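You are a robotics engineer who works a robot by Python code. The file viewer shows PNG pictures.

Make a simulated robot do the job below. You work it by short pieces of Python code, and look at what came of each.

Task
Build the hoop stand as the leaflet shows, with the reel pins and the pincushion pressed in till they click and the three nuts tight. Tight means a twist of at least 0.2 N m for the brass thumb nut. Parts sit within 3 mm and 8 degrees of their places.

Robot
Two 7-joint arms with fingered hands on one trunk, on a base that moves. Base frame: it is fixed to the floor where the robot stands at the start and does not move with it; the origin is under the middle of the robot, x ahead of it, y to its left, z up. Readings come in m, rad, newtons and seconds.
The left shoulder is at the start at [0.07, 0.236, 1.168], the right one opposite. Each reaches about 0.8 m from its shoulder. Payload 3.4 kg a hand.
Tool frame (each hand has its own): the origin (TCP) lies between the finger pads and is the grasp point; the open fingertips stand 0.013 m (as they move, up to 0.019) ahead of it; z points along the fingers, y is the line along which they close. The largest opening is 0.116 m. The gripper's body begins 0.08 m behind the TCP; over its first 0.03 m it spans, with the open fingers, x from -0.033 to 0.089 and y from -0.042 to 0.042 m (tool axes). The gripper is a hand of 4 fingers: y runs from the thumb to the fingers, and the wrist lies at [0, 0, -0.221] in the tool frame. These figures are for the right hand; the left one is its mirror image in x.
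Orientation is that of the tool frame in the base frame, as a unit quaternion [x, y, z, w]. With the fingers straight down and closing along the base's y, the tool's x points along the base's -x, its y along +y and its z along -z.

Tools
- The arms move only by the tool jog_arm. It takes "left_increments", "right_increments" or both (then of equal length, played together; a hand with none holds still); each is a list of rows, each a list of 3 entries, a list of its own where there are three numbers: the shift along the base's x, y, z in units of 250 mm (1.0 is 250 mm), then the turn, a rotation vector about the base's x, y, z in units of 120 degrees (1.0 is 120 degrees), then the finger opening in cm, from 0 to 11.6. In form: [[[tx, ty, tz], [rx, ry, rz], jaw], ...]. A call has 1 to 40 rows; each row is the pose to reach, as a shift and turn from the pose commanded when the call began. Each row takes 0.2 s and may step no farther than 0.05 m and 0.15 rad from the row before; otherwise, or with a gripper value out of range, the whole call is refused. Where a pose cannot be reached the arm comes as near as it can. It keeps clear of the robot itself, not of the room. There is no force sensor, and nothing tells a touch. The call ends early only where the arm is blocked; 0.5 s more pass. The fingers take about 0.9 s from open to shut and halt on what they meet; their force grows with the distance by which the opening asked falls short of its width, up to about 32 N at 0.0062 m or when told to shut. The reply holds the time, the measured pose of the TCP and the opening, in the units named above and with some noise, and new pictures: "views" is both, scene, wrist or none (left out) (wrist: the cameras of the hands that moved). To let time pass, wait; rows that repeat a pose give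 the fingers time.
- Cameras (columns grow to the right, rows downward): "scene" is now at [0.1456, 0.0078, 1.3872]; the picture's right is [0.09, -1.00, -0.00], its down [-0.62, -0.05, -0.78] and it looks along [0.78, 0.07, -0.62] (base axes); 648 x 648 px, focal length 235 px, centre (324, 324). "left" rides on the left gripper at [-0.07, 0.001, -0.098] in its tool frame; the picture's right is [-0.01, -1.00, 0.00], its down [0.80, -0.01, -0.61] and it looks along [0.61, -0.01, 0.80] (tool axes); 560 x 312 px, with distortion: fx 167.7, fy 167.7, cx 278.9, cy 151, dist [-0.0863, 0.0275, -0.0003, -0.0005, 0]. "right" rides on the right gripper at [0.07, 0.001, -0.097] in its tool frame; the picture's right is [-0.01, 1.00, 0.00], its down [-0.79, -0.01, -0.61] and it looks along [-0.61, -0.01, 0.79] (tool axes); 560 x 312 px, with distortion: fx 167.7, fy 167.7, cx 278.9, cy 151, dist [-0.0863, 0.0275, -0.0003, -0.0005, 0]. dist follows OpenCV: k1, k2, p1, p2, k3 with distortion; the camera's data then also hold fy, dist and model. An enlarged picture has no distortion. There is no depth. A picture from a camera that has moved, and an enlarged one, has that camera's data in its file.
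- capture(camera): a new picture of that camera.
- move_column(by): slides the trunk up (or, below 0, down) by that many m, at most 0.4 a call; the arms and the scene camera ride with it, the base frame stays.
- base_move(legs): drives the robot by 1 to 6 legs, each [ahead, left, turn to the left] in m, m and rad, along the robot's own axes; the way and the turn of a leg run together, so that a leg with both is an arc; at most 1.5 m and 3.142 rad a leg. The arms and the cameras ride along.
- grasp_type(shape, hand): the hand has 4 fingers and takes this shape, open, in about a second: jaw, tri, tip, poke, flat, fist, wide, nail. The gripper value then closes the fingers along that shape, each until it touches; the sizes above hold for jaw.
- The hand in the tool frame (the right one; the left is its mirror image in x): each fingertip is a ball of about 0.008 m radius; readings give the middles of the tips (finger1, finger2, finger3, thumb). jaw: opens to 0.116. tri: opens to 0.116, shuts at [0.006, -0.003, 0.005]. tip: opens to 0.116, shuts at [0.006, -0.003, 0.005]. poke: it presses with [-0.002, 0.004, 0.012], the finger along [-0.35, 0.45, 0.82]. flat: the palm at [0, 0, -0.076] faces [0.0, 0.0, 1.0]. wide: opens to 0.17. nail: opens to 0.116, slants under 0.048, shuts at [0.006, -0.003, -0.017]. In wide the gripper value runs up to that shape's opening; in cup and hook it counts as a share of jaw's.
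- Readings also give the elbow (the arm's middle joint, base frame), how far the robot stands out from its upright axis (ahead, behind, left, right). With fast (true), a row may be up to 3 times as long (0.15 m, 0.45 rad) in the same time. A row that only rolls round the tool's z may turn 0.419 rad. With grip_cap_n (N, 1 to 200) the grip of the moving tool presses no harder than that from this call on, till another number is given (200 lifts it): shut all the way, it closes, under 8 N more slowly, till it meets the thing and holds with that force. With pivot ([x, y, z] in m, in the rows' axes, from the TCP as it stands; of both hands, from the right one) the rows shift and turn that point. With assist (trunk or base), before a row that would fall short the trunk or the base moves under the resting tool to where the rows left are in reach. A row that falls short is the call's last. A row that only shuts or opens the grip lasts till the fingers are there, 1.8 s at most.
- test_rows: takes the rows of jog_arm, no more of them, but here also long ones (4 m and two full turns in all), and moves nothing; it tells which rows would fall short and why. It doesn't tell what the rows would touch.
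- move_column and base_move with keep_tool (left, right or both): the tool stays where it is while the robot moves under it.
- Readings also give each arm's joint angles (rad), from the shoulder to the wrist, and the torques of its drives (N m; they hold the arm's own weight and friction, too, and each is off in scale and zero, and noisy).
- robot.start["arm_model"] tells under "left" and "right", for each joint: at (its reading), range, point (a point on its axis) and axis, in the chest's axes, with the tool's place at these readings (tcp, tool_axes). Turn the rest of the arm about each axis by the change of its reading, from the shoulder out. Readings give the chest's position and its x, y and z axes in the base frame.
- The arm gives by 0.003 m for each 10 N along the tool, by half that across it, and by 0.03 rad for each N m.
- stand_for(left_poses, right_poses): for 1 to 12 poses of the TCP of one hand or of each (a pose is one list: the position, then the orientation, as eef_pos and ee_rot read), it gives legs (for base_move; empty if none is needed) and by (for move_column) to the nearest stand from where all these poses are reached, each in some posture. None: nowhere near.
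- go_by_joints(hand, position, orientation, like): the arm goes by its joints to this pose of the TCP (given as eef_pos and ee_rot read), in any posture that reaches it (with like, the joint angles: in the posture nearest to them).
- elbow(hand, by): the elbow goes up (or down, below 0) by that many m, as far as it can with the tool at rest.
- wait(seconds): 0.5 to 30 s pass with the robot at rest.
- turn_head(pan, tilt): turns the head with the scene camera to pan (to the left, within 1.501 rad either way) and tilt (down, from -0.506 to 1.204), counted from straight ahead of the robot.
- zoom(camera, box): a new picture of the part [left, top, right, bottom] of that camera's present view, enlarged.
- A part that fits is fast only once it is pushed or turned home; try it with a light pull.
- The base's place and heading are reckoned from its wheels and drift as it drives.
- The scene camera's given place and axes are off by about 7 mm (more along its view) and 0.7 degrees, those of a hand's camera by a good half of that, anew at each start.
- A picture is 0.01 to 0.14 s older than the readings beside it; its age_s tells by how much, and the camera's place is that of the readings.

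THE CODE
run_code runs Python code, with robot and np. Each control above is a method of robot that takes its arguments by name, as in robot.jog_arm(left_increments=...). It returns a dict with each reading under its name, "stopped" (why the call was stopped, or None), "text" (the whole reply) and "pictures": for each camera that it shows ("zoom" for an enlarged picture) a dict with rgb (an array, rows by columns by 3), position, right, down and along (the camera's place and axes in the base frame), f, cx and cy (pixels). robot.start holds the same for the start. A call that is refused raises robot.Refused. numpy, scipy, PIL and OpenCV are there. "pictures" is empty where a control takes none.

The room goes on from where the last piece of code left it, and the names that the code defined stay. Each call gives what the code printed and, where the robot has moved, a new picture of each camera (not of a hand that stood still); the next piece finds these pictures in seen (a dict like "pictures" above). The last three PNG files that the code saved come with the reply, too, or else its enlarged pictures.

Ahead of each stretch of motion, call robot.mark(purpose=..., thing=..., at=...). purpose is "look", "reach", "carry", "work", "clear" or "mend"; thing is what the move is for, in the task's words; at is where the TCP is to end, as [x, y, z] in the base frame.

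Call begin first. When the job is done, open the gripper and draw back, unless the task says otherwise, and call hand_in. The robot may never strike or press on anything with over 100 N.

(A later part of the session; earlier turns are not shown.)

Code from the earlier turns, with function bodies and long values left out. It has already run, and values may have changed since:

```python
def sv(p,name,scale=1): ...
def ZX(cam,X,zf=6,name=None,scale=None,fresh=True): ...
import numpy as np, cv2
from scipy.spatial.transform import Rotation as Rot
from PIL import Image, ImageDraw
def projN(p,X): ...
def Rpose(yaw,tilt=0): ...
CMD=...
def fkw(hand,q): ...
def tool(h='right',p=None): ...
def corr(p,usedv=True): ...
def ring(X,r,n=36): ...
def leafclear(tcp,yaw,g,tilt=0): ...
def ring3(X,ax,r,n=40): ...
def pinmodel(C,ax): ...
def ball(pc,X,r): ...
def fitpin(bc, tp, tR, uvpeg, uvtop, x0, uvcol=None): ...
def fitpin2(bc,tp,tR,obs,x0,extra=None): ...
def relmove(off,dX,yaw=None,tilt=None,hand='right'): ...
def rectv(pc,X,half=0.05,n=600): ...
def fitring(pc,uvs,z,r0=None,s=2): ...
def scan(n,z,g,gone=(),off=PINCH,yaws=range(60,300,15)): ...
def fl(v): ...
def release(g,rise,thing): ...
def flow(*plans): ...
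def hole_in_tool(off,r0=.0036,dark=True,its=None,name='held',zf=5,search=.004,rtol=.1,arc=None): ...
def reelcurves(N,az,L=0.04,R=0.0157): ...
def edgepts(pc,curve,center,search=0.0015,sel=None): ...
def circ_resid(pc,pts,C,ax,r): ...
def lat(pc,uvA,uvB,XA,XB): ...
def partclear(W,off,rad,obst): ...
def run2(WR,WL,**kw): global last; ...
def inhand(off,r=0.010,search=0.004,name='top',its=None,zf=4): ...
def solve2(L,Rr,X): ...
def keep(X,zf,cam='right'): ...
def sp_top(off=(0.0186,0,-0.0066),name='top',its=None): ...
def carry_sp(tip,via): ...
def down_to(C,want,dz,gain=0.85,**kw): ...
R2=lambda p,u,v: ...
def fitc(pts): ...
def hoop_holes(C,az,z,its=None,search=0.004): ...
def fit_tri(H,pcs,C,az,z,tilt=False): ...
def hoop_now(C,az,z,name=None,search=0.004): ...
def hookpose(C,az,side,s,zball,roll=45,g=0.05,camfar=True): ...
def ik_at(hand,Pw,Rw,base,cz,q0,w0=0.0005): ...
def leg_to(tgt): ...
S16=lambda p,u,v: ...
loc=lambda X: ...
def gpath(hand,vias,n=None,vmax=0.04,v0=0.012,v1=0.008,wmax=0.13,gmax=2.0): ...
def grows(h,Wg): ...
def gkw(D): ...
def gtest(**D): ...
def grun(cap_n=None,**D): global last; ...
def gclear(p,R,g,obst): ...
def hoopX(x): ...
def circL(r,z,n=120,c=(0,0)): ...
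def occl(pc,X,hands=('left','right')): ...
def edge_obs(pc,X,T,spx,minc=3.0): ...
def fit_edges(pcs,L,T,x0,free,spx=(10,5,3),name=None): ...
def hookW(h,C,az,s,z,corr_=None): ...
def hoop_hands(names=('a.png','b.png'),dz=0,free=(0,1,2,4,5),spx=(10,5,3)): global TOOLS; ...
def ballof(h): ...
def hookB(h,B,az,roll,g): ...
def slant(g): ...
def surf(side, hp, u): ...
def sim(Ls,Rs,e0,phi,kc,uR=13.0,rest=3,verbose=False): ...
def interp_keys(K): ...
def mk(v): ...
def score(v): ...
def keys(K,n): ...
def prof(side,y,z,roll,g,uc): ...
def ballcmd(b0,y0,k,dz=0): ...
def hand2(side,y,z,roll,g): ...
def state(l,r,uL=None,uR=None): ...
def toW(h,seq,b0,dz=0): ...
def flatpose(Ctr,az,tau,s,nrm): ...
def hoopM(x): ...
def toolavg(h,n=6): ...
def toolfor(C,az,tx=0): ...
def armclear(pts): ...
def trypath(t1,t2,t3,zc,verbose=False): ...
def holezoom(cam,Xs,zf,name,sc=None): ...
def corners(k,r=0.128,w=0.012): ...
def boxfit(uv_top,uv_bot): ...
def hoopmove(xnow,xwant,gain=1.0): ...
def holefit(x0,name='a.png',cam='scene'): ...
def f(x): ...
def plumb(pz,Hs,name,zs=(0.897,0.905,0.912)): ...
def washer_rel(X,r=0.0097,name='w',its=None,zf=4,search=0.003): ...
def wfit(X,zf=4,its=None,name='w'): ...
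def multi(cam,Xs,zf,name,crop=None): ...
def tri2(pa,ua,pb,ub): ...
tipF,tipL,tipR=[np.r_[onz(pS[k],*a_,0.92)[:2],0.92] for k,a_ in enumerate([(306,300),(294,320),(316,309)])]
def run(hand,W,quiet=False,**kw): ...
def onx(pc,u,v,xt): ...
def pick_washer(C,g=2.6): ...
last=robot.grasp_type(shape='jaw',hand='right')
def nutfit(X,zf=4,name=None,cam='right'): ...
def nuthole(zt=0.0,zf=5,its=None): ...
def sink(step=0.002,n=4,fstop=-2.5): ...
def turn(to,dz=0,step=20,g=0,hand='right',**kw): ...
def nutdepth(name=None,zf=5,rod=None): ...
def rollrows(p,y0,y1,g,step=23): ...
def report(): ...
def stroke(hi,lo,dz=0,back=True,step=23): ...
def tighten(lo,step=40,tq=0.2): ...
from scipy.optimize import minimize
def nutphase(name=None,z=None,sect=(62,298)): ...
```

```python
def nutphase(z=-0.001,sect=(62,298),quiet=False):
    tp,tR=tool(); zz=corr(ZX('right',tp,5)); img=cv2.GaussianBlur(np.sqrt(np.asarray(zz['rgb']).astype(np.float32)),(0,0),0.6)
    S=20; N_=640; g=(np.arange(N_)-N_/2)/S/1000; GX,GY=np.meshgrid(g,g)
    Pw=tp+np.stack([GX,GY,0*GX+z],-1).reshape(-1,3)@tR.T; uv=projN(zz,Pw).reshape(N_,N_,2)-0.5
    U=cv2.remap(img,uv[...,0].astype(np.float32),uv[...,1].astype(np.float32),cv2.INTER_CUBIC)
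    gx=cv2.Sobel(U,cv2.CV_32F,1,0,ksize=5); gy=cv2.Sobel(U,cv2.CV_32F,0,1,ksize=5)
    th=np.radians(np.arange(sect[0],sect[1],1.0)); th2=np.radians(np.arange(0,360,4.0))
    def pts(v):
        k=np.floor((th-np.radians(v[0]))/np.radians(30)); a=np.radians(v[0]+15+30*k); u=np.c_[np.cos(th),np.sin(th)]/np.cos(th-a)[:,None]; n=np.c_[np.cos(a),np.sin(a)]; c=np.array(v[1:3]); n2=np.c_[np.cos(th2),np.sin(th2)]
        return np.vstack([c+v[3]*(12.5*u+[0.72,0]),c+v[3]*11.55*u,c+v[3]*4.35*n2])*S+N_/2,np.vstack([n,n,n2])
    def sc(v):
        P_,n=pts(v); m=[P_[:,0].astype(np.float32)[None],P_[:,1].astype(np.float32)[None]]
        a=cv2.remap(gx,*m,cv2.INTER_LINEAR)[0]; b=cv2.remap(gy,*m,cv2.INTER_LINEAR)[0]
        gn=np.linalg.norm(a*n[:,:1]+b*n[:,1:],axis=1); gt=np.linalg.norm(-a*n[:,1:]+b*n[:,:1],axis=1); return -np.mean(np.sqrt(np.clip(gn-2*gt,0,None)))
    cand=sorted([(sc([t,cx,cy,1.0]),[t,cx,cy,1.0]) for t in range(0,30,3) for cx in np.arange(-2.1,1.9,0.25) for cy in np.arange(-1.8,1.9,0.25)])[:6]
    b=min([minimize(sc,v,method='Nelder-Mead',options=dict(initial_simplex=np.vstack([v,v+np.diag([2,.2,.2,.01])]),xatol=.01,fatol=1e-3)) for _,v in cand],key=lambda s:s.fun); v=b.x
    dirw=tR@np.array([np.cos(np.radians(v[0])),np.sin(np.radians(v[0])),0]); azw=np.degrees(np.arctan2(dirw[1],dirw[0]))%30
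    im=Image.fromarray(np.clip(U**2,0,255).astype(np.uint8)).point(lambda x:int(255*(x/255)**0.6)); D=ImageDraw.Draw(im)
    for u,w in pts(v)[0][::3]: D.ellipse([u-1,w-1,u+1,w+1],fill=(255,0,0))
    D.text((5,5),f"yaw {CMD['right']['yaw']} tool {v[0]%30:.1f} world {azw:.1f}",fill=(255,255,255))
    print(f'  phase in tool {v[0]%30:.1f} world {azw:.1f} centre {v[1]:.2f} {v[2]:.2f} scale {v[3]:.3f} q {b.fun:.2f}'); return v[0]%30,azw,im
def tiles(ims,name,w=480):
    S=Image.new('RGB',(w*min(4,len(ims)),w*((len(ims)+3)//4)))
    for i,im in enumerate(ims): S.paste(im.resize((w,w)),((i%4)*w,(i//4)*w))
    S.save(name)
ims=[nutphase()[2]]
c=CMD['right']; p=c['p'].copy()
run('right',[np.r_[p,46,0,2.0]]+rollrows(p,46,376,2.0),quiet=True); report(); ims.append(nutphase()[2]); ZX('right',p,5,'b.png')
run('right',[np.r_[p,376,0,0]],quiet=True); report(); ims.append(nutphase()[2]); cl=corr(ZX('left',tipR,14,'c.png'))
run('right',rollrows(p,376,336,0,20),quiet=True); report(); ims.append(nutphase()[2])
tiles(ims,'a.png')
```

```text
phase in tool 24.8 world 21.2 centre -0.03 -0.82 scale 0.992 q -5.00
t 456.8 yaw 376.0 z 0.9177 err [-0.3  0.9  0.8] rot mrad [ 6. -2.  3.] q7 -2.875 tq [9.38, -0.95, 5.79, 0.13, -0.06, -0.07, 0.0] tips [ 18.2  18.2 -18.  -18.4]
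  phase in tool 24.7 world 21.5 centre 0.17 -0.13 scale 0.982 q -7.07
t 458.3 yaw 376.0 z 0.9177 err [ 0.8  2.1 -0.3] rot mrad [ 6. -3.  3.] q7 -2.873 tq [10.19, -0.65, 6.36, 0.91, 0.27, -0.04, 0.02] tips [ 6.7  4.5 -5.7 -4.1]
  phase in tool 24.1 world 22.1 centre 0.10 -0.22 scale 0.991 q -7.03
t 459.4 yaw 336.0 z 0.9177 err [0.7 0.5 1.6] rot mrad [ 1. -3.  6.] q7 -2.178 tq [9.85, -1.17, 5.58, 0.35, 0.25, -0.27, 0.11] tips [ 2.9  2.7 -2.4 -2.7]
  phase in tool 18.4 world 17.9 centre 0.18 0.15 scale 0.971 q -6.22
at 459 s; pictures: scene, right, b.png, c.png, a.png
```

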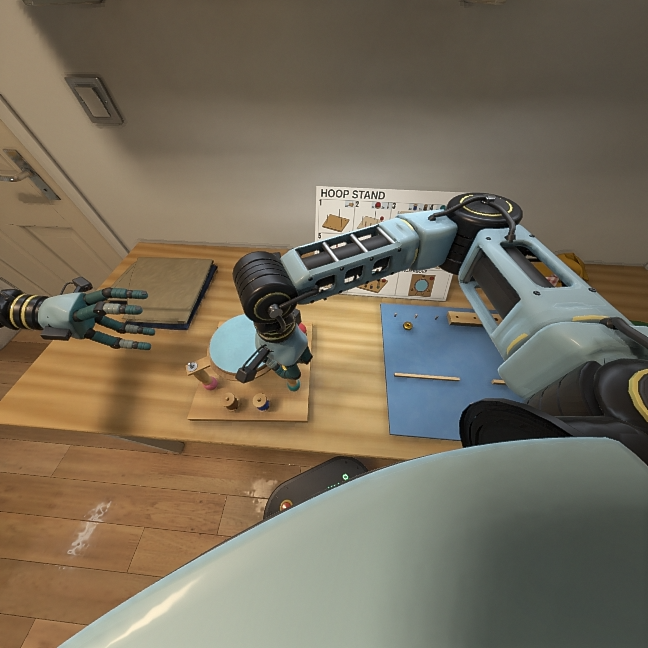

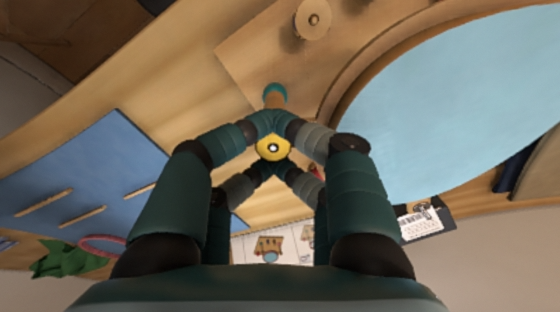

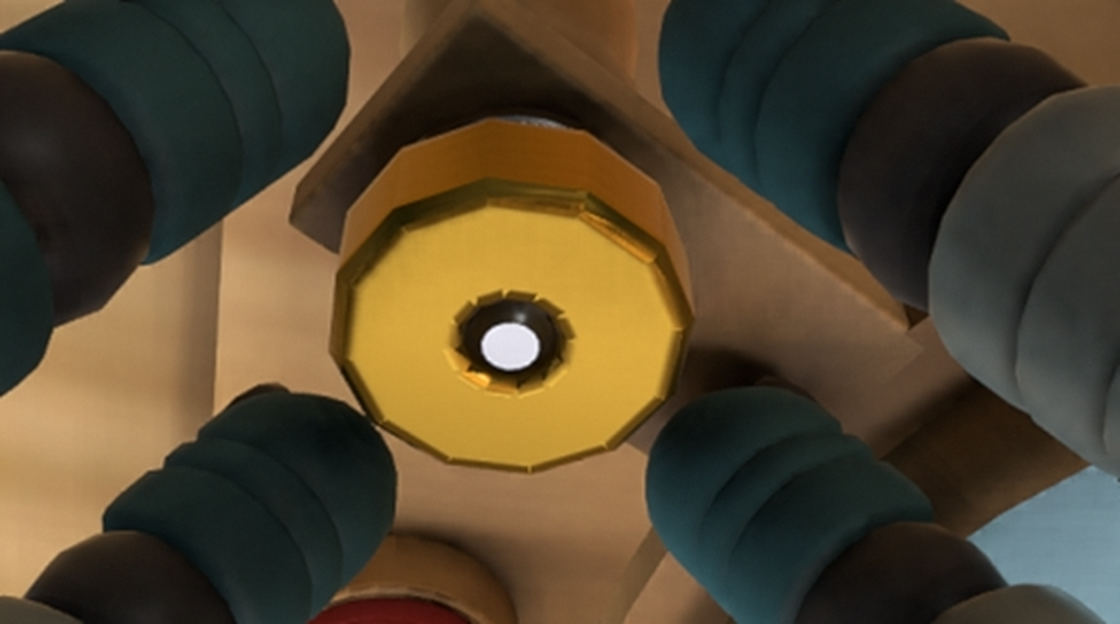

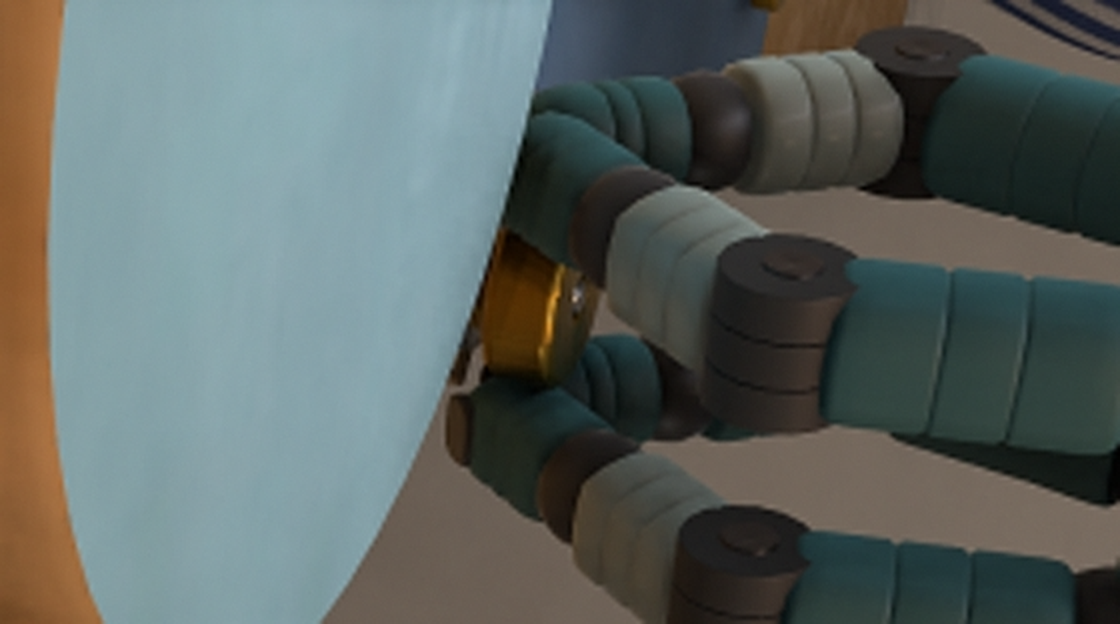

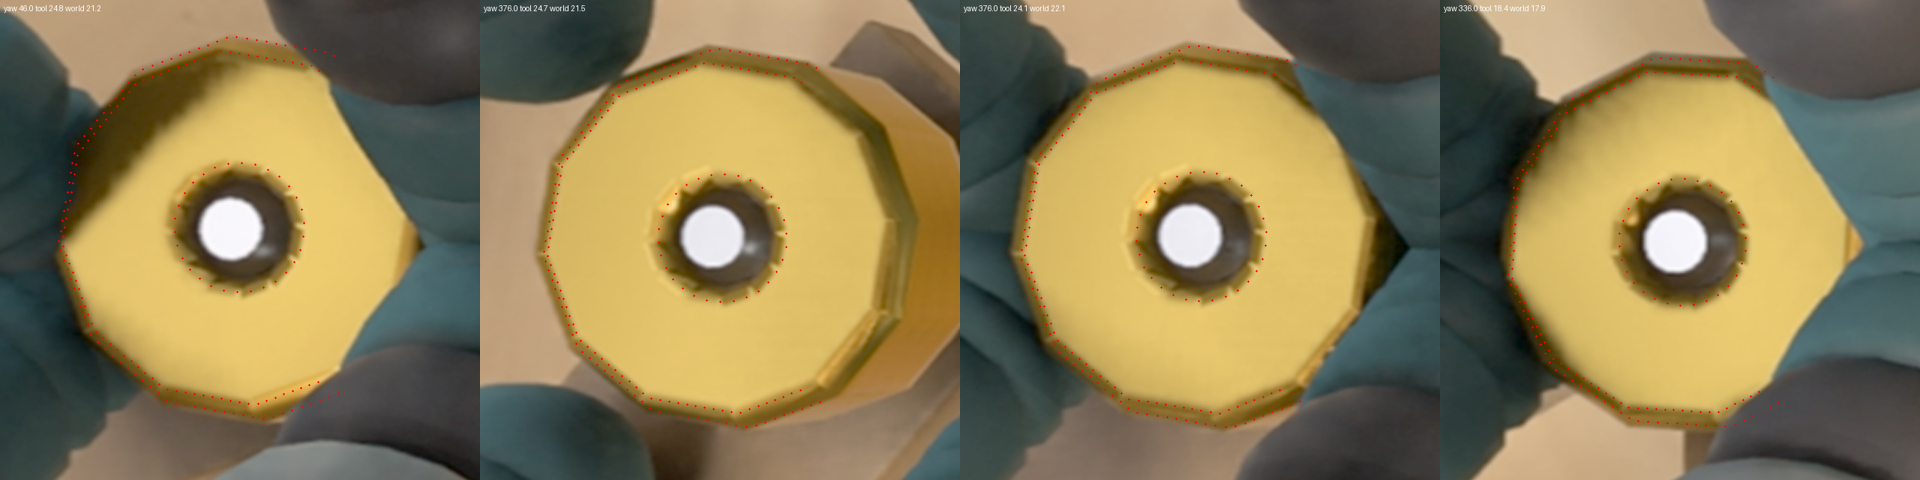

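```python
AX=CMD['right']['p'].copy()   # commanded nut axis
PX=np.array([0.0187,0,0])
def pinchp(yaw,ax=None): return (AX if ax is None else ax)-Rpose(yaw)@PX
def twist(to,step=8):
    c=CMD['right']; n=int(np.ceil(abs(to-c['yaw'])/step-1e-9)); ys=np.linspace(c['yaw'],to,n+1)[1:]
    run('right',[np.r_[pinchp(y),y,0,0] for y in ys],quiet=True); report()
def nutview(off=0.0187):
    tp,tR=tool(); return ZX('right',tp+tR@[off,0,0],5)
robot.mark(purpose='work',thing='nut',at=[float(v) for v in pinchp(333)])
run('right',[np.r_[AX,336,0,4.0],np.r_[(AX+pinchp(333))/2,334.5,0,4.0],np.r_[pinchp(333),333,0,4.0]],quiet=True); report()
sv(nutview(),'a.png',2)
run('right',[np.r_[pinchp(333),333,0,0]],quiet=True,grip_cap_n=200); report(); print(last['right_fingertips'])
sv(nutview(),'b.png',2)
twist(325); print(last['right_fingertips']); sv(nutview(),'c.png',2)
```

```text
t 461.2 yaw 333.0 z 0.9177 err [1.6 2.2 1.3] rot mrad [-2.  0.  4.] q7 -2.183 tq [10.25, -0.06, 6.22, 0.65, 0.1, 0.06, 0.07] tips [ 28.1  28.3 -28.7 -28. ]
t 462.9 yaw 333.0 z 0.9177 err [1.5 1.7 1.8] rot mrad [-3. -1.  4.] q7 -2.182 tq [9.83, -0.62, 6.14, 0.5, 0.02, -0.04, 0.02] tips [ 21.2   7.8  -8.5 -19.4]
[[0.0192, 0.0212, 0.0052], [-0.0187, 0.0078, 0.0053], [-0.0194, -0.0085, 0.0048], [0.0186, -0.0194, 0.004]]
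t 464.1 yaw 325.0 z 0.9177 err [0.5 0.2 0.8] rot mrad [ 2. -2.  8.] q7 -2.04 tq [10.76, -0.06, 6.75, -0.18, -0.39, 0.09, 0.19] tips [ 17.3   5.3  -4.7 -16.2]
[[0.0187, 0.0173, 0.0044], [-0.019, 0.0053, 0.0043], [-0.019, -0.0047, 0.0031], [0.0192, -0.0162, 0.0033]]
at 464 s; pictures: scene, right, a.png, b.png, c.png
```

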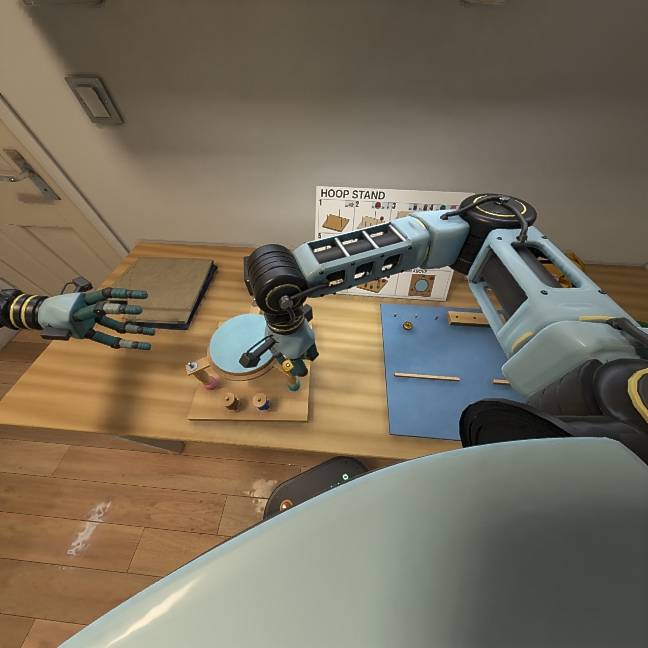

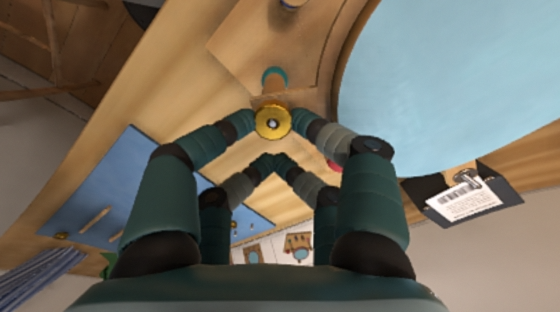

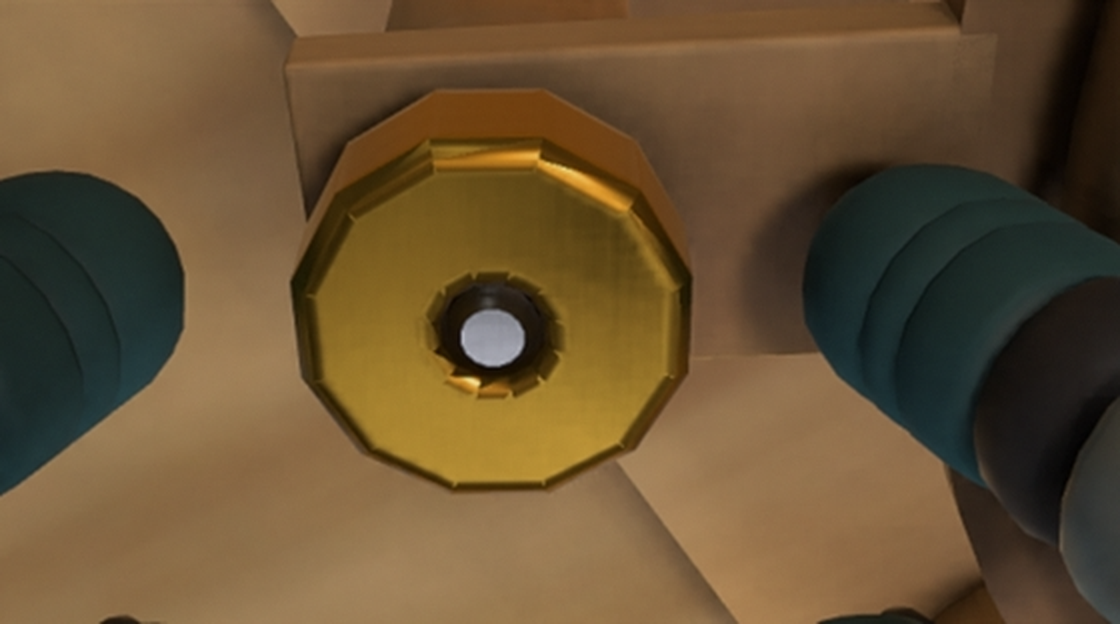

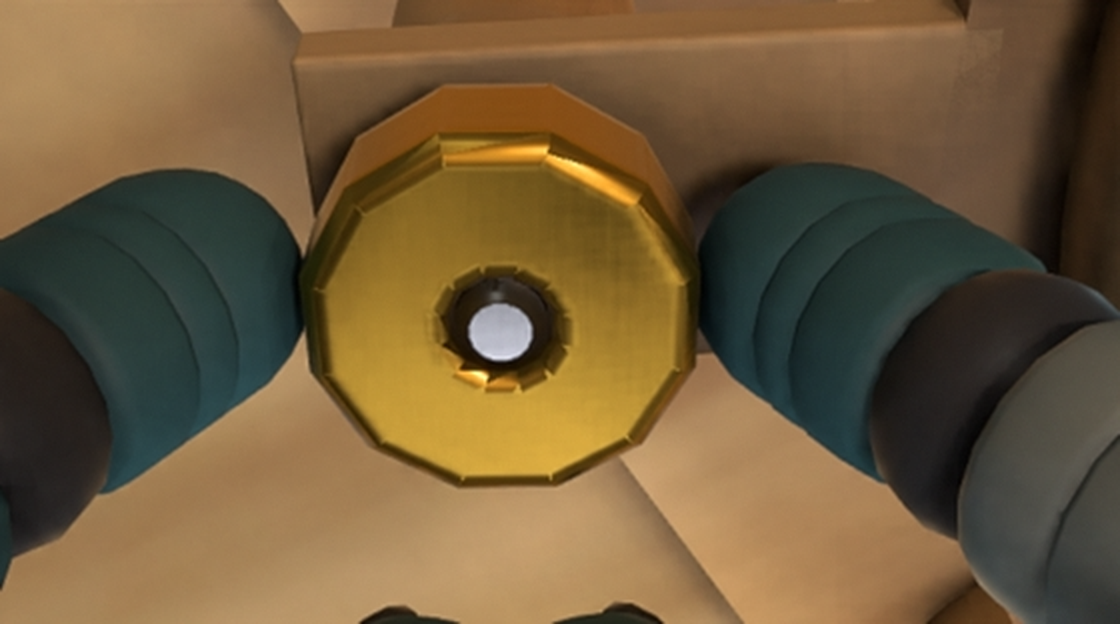

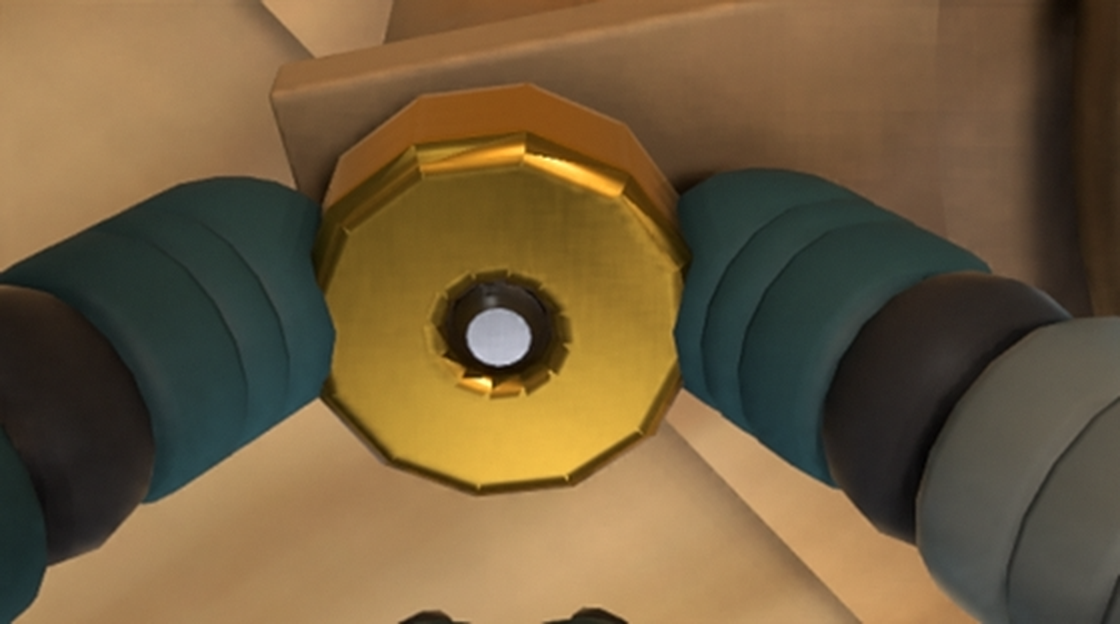

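```python
import inspect
def nutflat(off=0.0187,z=-0.001,S=16,N_=640):
    """world-aligned top view of the nut from the right camera"""
    tp,tR=tool(); X=tp+tR@[off,0,z]; zz=corr(ZX('right',X,4)); img=np.asarray(zz['rgb']).astype(np.uint8)
    g=(np.arange(N_)-N_/2)/S/1000; GX,GY=np.meshgrid(g,g)
    Pw=X+np.stack([-GY,-GX,0*GX],-1).reshape(-1,3); uv=projN(zz,Pw).reshape(N_,N_,2)-0.5
    U=cv2.remap(img,uv[...,0].astype(np.float32),uv[...,1].astype(np.float32),cv2.INTER_CUBIC)
    return Image.fromarray(U).point(lambda x:int(255*(x/255)**0.7))
i0=nutflat(); report()
robot.mark(purpose='work',thing='brass thumb nut',at=pinchp(317).tolist())
twist(317); i1=nutflat()
tiles([i0,i1],'a.png',640)
```

```text
t 464.1 yaw 325.0 z 0.9177 err [0.5 0.2 0.8] rot mrad [ 2. -2.  8.] q7 -2.04 tq [10.76, -0.06, 6.75, -0.18, -0.39, 0.09, 0.19] tips [ 17.3   5.3  -4.7 -16.2]
t 464.8 yaw 317.0 z 0.9177 err [1.9 1.3 1. ] rot mrad [ 0. -8.  5.] q7 -1.894 tq [10.18, -0.06, 6.72, 0.19, -0.15, 0.19, 0.13] tips [ 14.9   3.7  -3.4 -15. ]
at 465 s; pictures: scene, right, a.png
```

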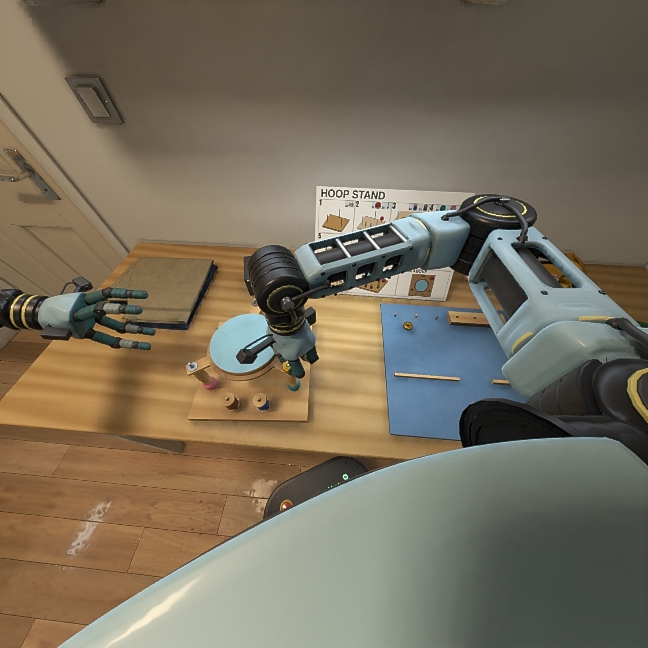

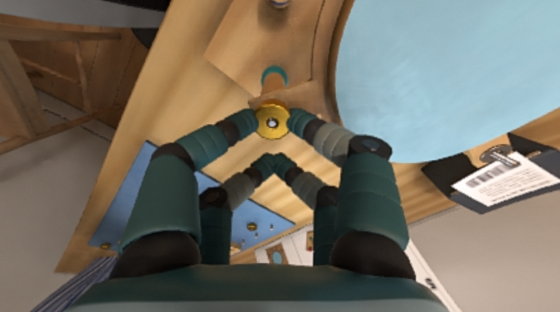

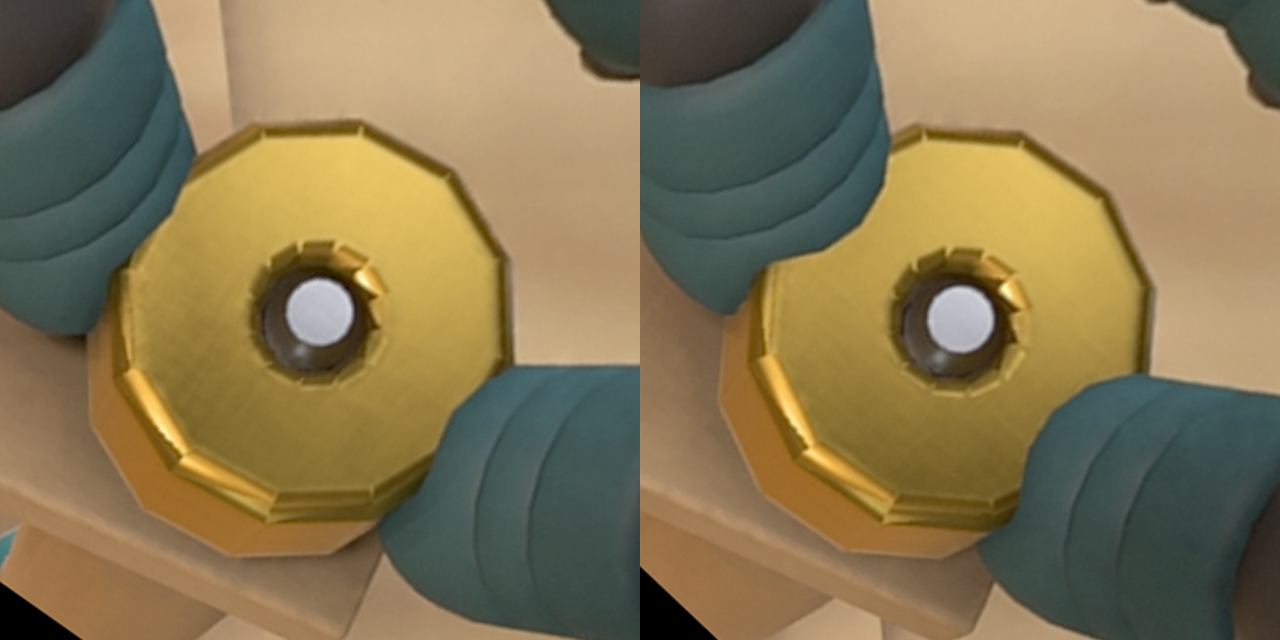

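```python
print(last['right_fingertips'],last['right_gripper_width'])
z=ZX('left',[0.5499,0.1456,0.913],6,'a.png',2.4)
z=ZX('scene',[0.5499,0.1456,0.913],6,'b.png')
print(last['text'][:3000])
```

```text
[[0.0192, 0.0149, 0.0028], [-0.0192, 0.0037, 0.0041], [-0.0189, -0.0034, 0.0039], [0.0191, -0.015, 0.0019]] 0.013
time_s: 464.8
left_eef_pos: [0.5821, 0.4406, 0.9758]
left_ee_rot: [-0.12, 0.829, -0.54, 0.077]
left_gripper_width: 0.1072
left_shape: jaw
left_fingertips: [[-0.0188, 0.0617, 0.0049], [0.0196, 0.0605, 0.0057], [0.0188, -0.0614, 0.0047], [-0.0181, -0.0612, 0.0054]]
left_joint angles: [1.082, 0.794, -1.019, 1.045, -0.801, 1.637, -1.614]
left_joint torques: [12.1, 4.21, 5.73, 2.48, 0.76, 0.04, -0.12]
left_elbow: [0.2463, 0.4986, 1.0816]
right_eef_pos: [0.564, 0.1326, 0.9178]
right_ee_rot: [0.364, 0.931, 0.001, 0.002]
right_gripper_width: 0.013
right_shape: jaw
right_fingertips: [[0.0192, 0.0149, 0.0028], [-0.0192, 0.0037, 0.0041], [-0.0189, -0.0034, 0.0039], [0.0191, -0.015, 0.0019]]
right_joint angles: [1.485, 0.588, -1.573, 2.14, -1.663, 1.569, -1.894]
right_joint torques: [10.18, -0.06, 6.72, 0.19, -0.15, 0.19, 0.13]
right_elbow: [0.6819, -0.1477, 1.144]
right joints allow a turn about the tool's z of: [4.887, -1.047]
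trunk travel left (down, up): [-0.671, 0.269]
robot x, y, heading: [0.2305, 0.0079, 0.528]
stands out: [0.64, 0.263, 0.487, 0.42]
chest position: [0.2324, 0.0114, 1.1637]
chest axes: [[0.8664, 0.4993, -0.0029], [-0.4993, 0.8664, -0.0009], [0.0021, 0.0023, 1.0]]
head pan, tilt: [-0.4, 0.949]
at 465 s; pictures: a.png, b.png
```

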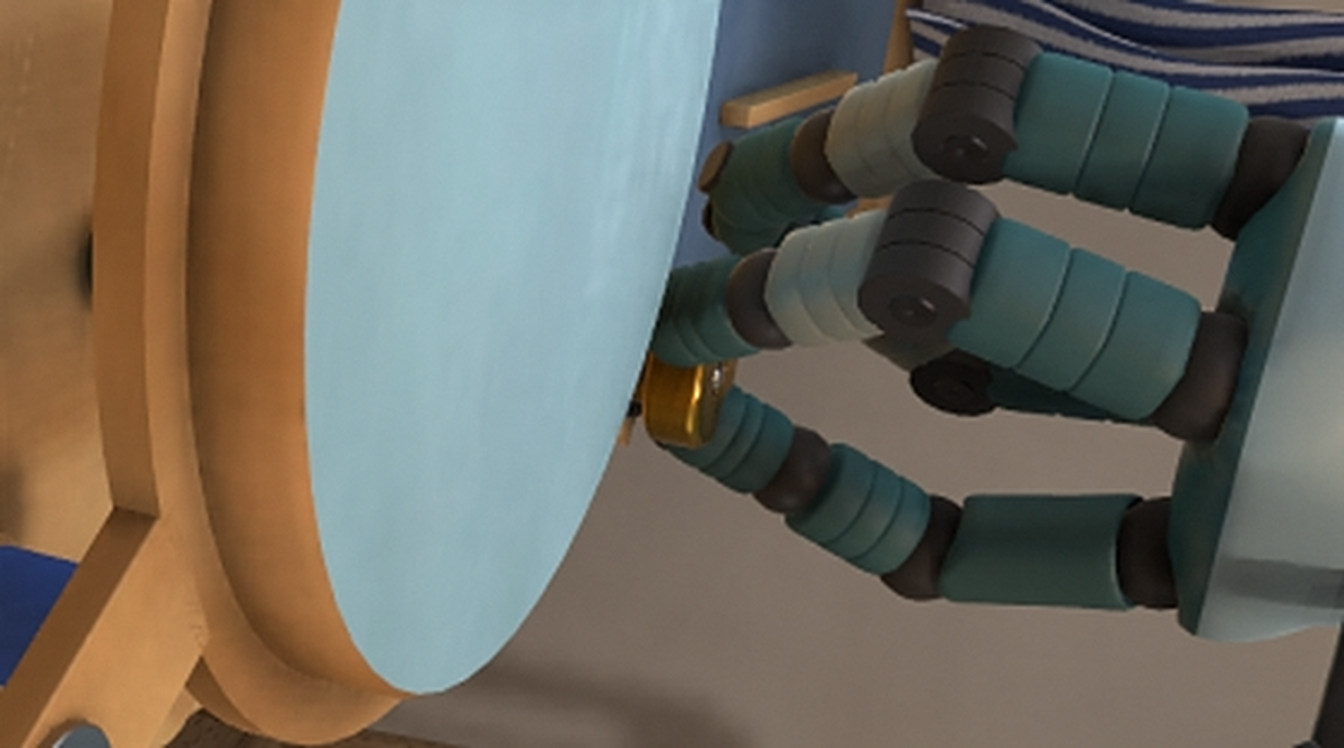

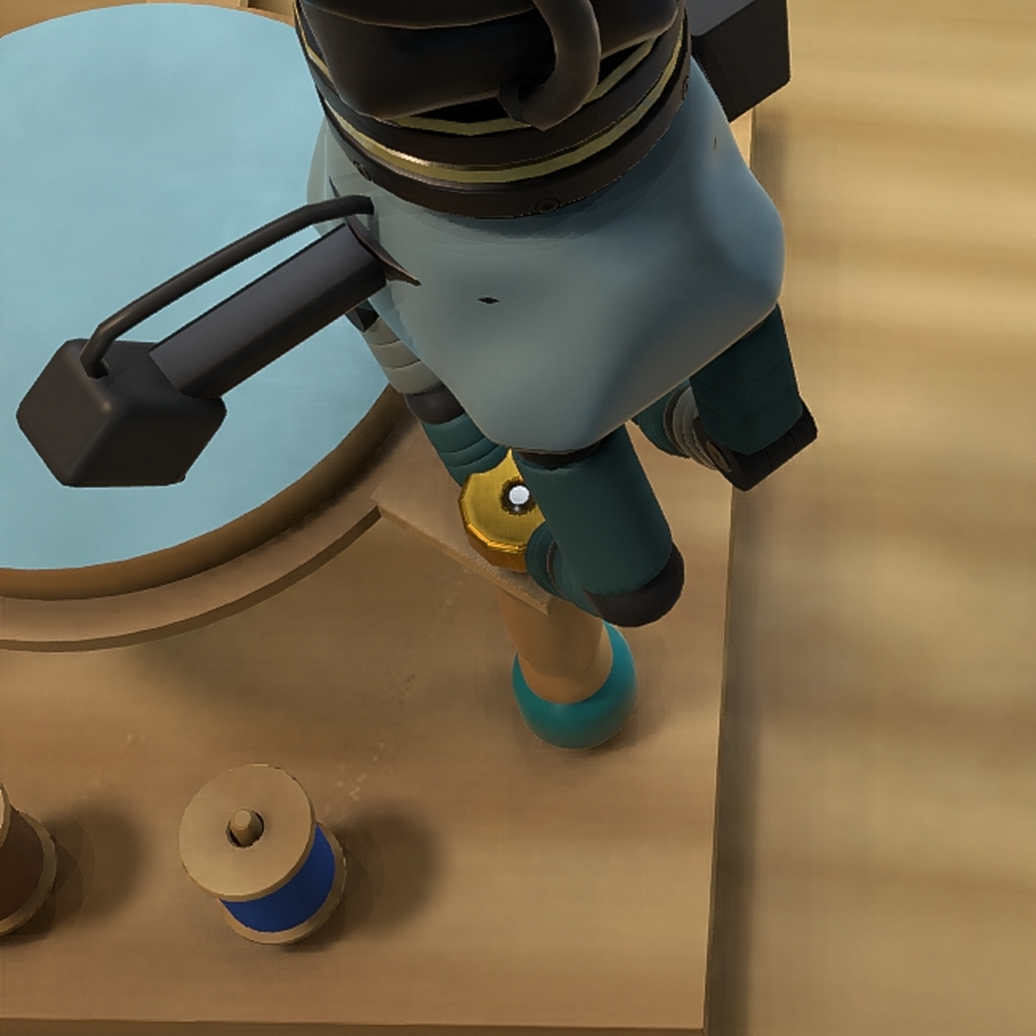

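```python
robot.mark(purpose='work',thing='brass thumb nut',at=pinchp(293).tolist())
twist(293); i2=nutflat(); print(last['right_fingertips'])
tiles([i1,i2],'a.png',640)
```

```text
t 466.3 yaw 293.0 z 0.9177 err [1.2 1.7 1.9] rot mrad [-5. -6.  7.] q7 -1.456 tq [9.74, 0.11, 6.77, 0.5, -0.04, 0.02, 0.18] tips [ 13.7   3.4  -3.  -14. ]
[[0.0193, 0.0137, 0.0032], [-0.0192, 0.0034, 0.0045], [-0.0191, -0.003, 0.0033], [0.019, -0.014, 0.0015]]
at 466 s; pictures: scene, right, a.png
```

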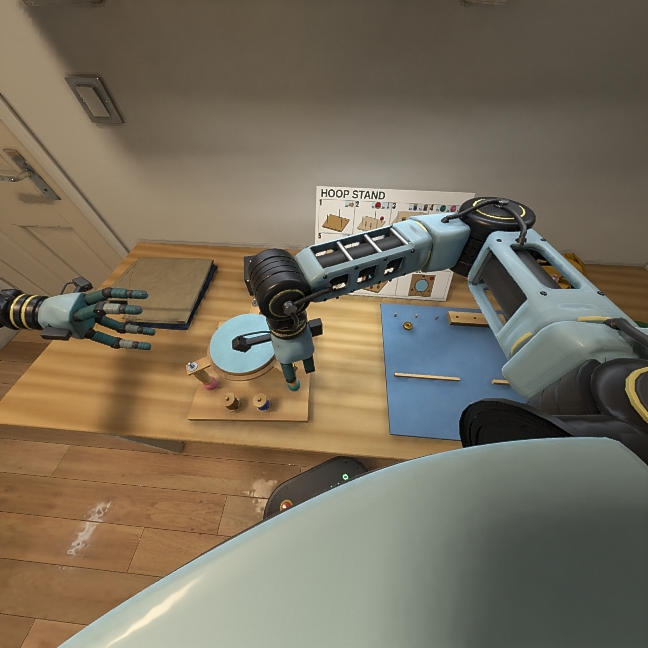

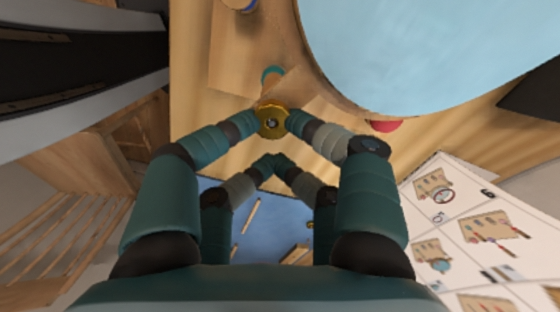

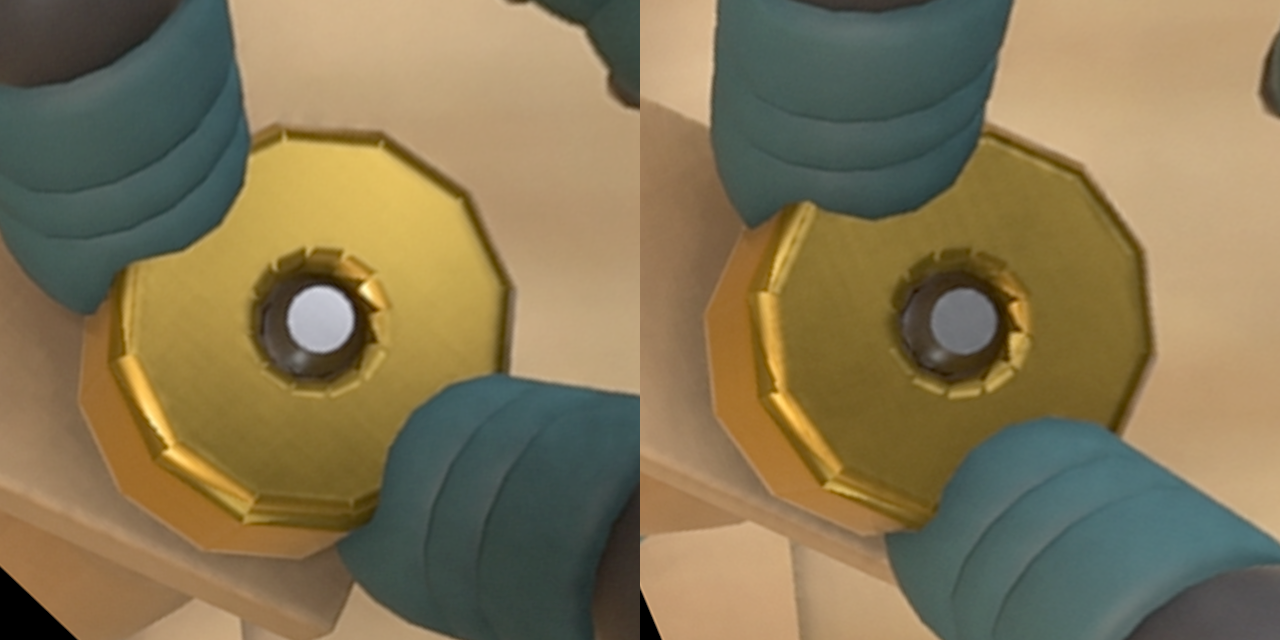

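```python
robot.mark(purpose='work',thing='brass thumb nut',at=pinchp(269).tolist())
twist(269); i3=nutflat(); print(last['right_fingertips'])
tiles([i2,i3],'a.png',640)
```

```text
t 467.4 yaw 269.0 z 0.9177 err [0.4 0.4 0.9] rot mrad [-8. -3. 11.] q7 -1.012 tq [9.47, -0.56, 6.24, 0.84, 0.3, 0.01, 0.36] tips [ 13.7   3.4  -3.  -14.3]
[[0.0193, 0.0137, 0.0032], [-0.0192, 0.0034, 0.0045], [-0.0191, -0.003, 0.0033], [0.018, -0.0143, 0.0015]]
at 467 s; pictures: scene, right, a.png
```

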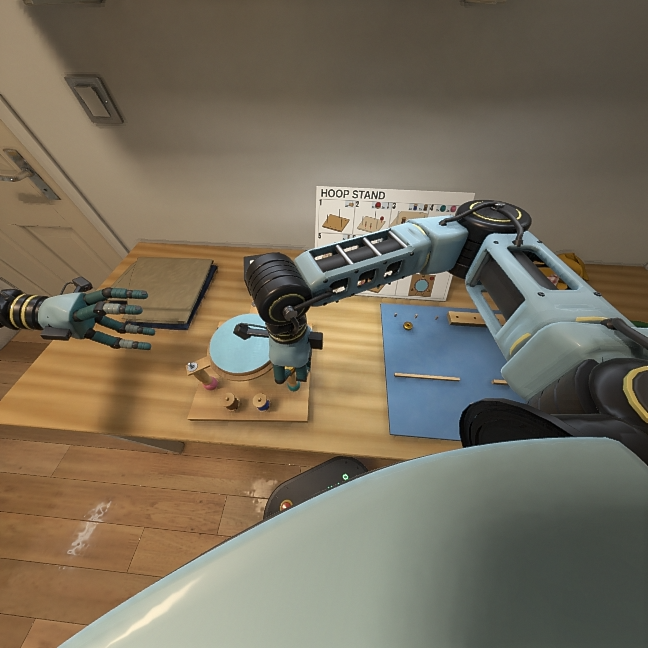

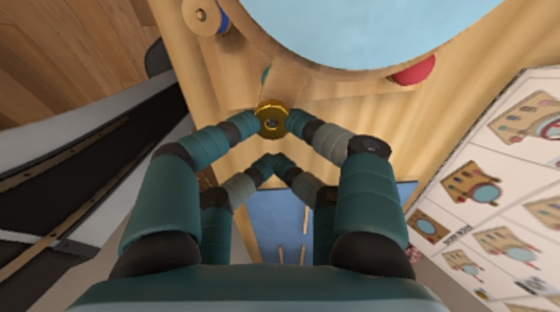

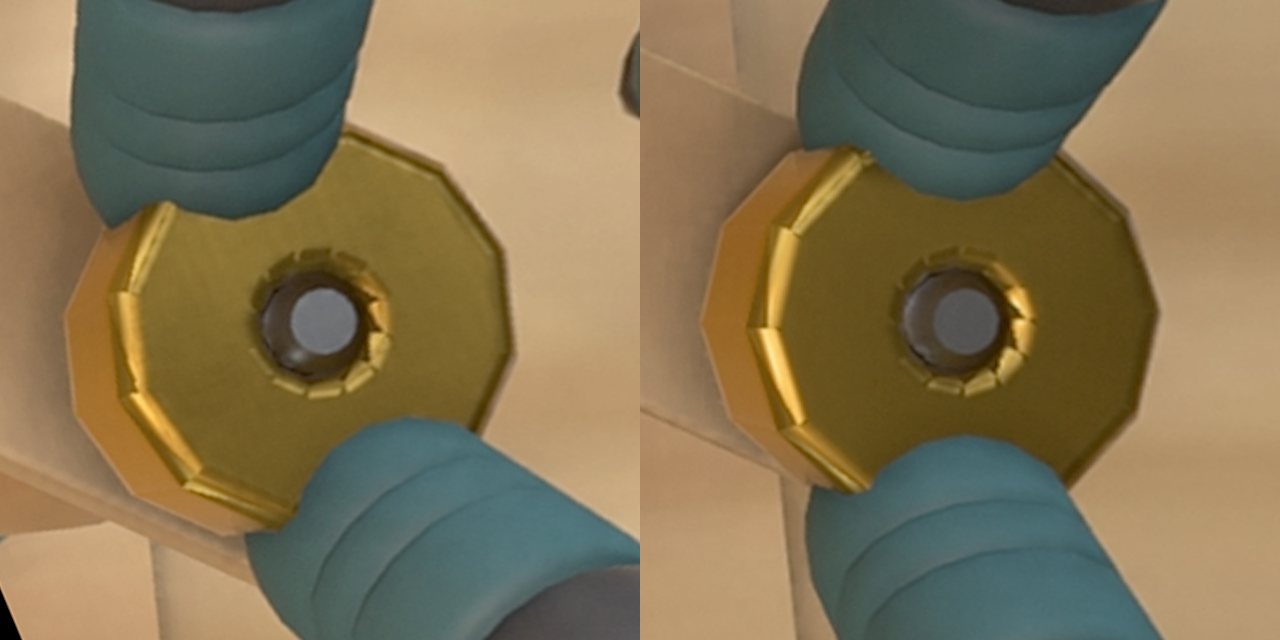

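```python
robot.mark(purpose='work',thing='brass thumb nut',at=pinchp(263).tolist())
twist(263); i4=nutflat(); print(last['right_fingertips']); rload=last
def wrench(r0,r1,X,hand='right'):
    q=np.array(r1[hand+'_joint angles']); J=np.zeros((6,7)); p0,R0=fkw(hand,q)[:2]; loc=R0.T@(np.array(X)-p0)
    for i in range(7):
        dq=q.copy();dq[i]+=1e-5; p,R=fkw(hand,dq)[:2]; J[:3,i]=(p+R@loc-np.array(X))/1e-5; J[3:,i]=Rot.from_matrix(R@R0.T).as_rotvec()/1e-5
    dt=np.array(r1[hand+'_joint torques'])-np.array(r0[hand+'_joint torques']); w=1/np.array([.5,.5,.4,.3,.1,.1,.03])
    A=np.vstack([J.T*w[:,None],np.diag([1/30,1/30,1/30,1/.15,1/.15,1/3])]); return np.linalg.lstsq(A,np.r_[dt*w,np.zeros(6)],rcond=None)[0].round(2)
tiles([i3,i4],'a.png',640)
```

```text
t 468.3 yaw 263.0 z 0.9177 err [1.  0.2 0. ] rot mrad [-3. -2. 11.] q7 -0.902 tq [9.74, -0.64, 5.76, 0.77, 0.6, 0.23, 0.36] tips [ 13.7   3.4  -3.  -14.3]
[[0.0193, 0.0137, 0.0032], [-0.0192, 0.0034, 0.0045], [-0.0191, -0.003, 0.0033], [0.018, -0.0143, 0.0015]]
at 468 s; pictures: scene, right, a.png
```

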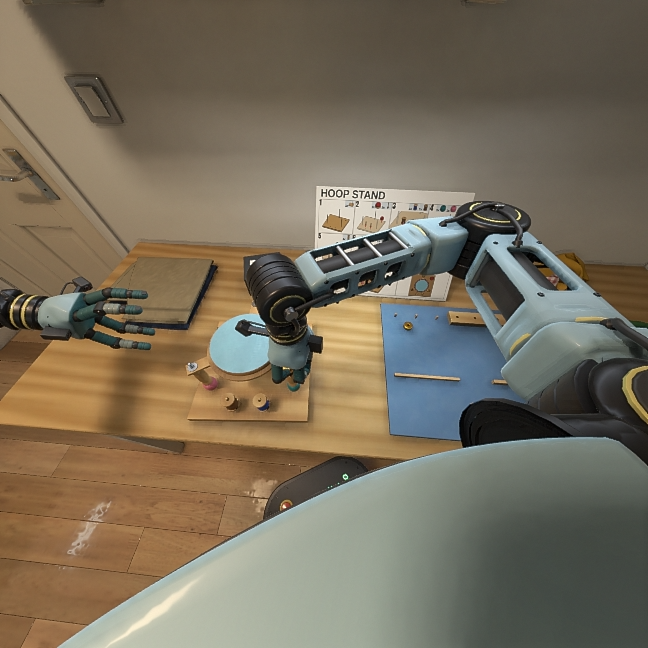

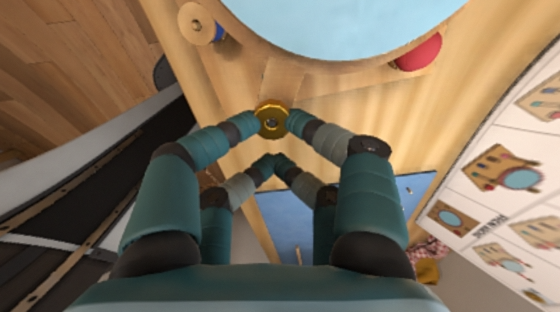

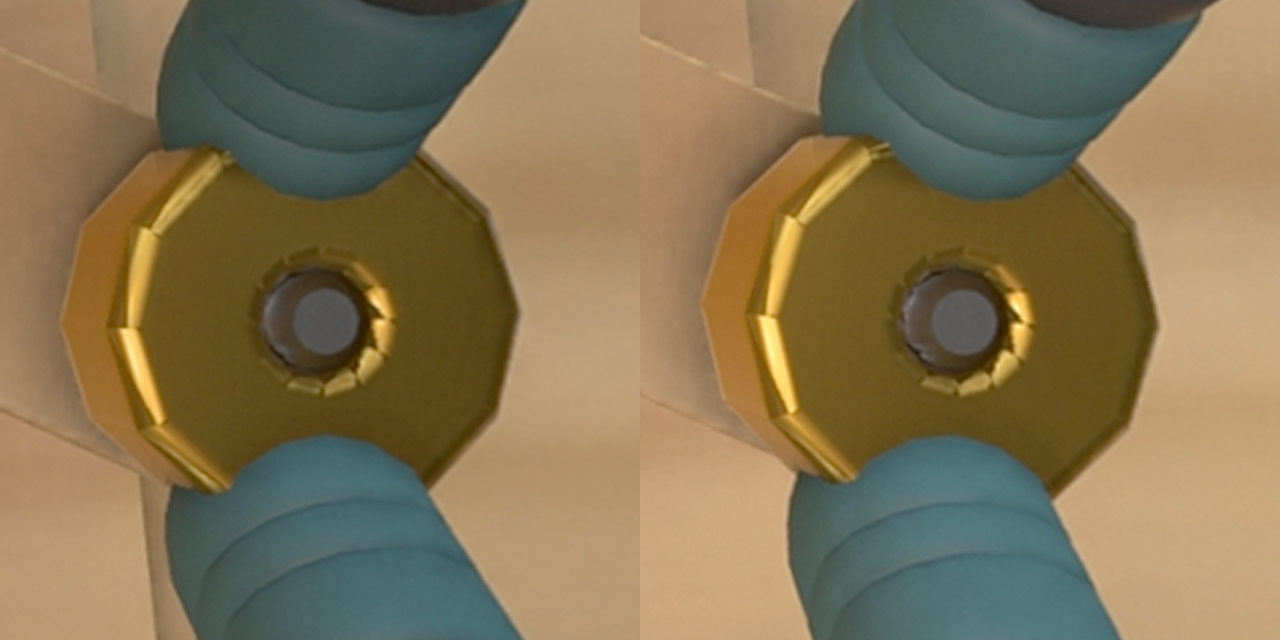

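```python
robot.mark(purpose='work',thing='brass thumb nut',at=pinchp(253).tolist())
twist(253); i5=nutflat(); print(last['right_fingertips']); rload=last
tiles([i4,i5],'a.png',640)
```

```text
t 469.3 yaw 253.0 z 0.9177 err [ 1.1 -0.4  1.8] rot mrad [-9. -0. 12.] q7 -0.723 tq [10.3, -1.17, 7.92, -0.7, -1.39, -1.77, 0.03] tips [ 13.7   3.4  -3.  -14.3]
[[0.0193, 0.0137, 0.0032], [-0.0192, 0.0034, 0.0045], [-0.0191, -0.003, 0.0033], [0.018, -0.0143, 0.0015]]
at 469 s; pictures: scene, right, a.png
```

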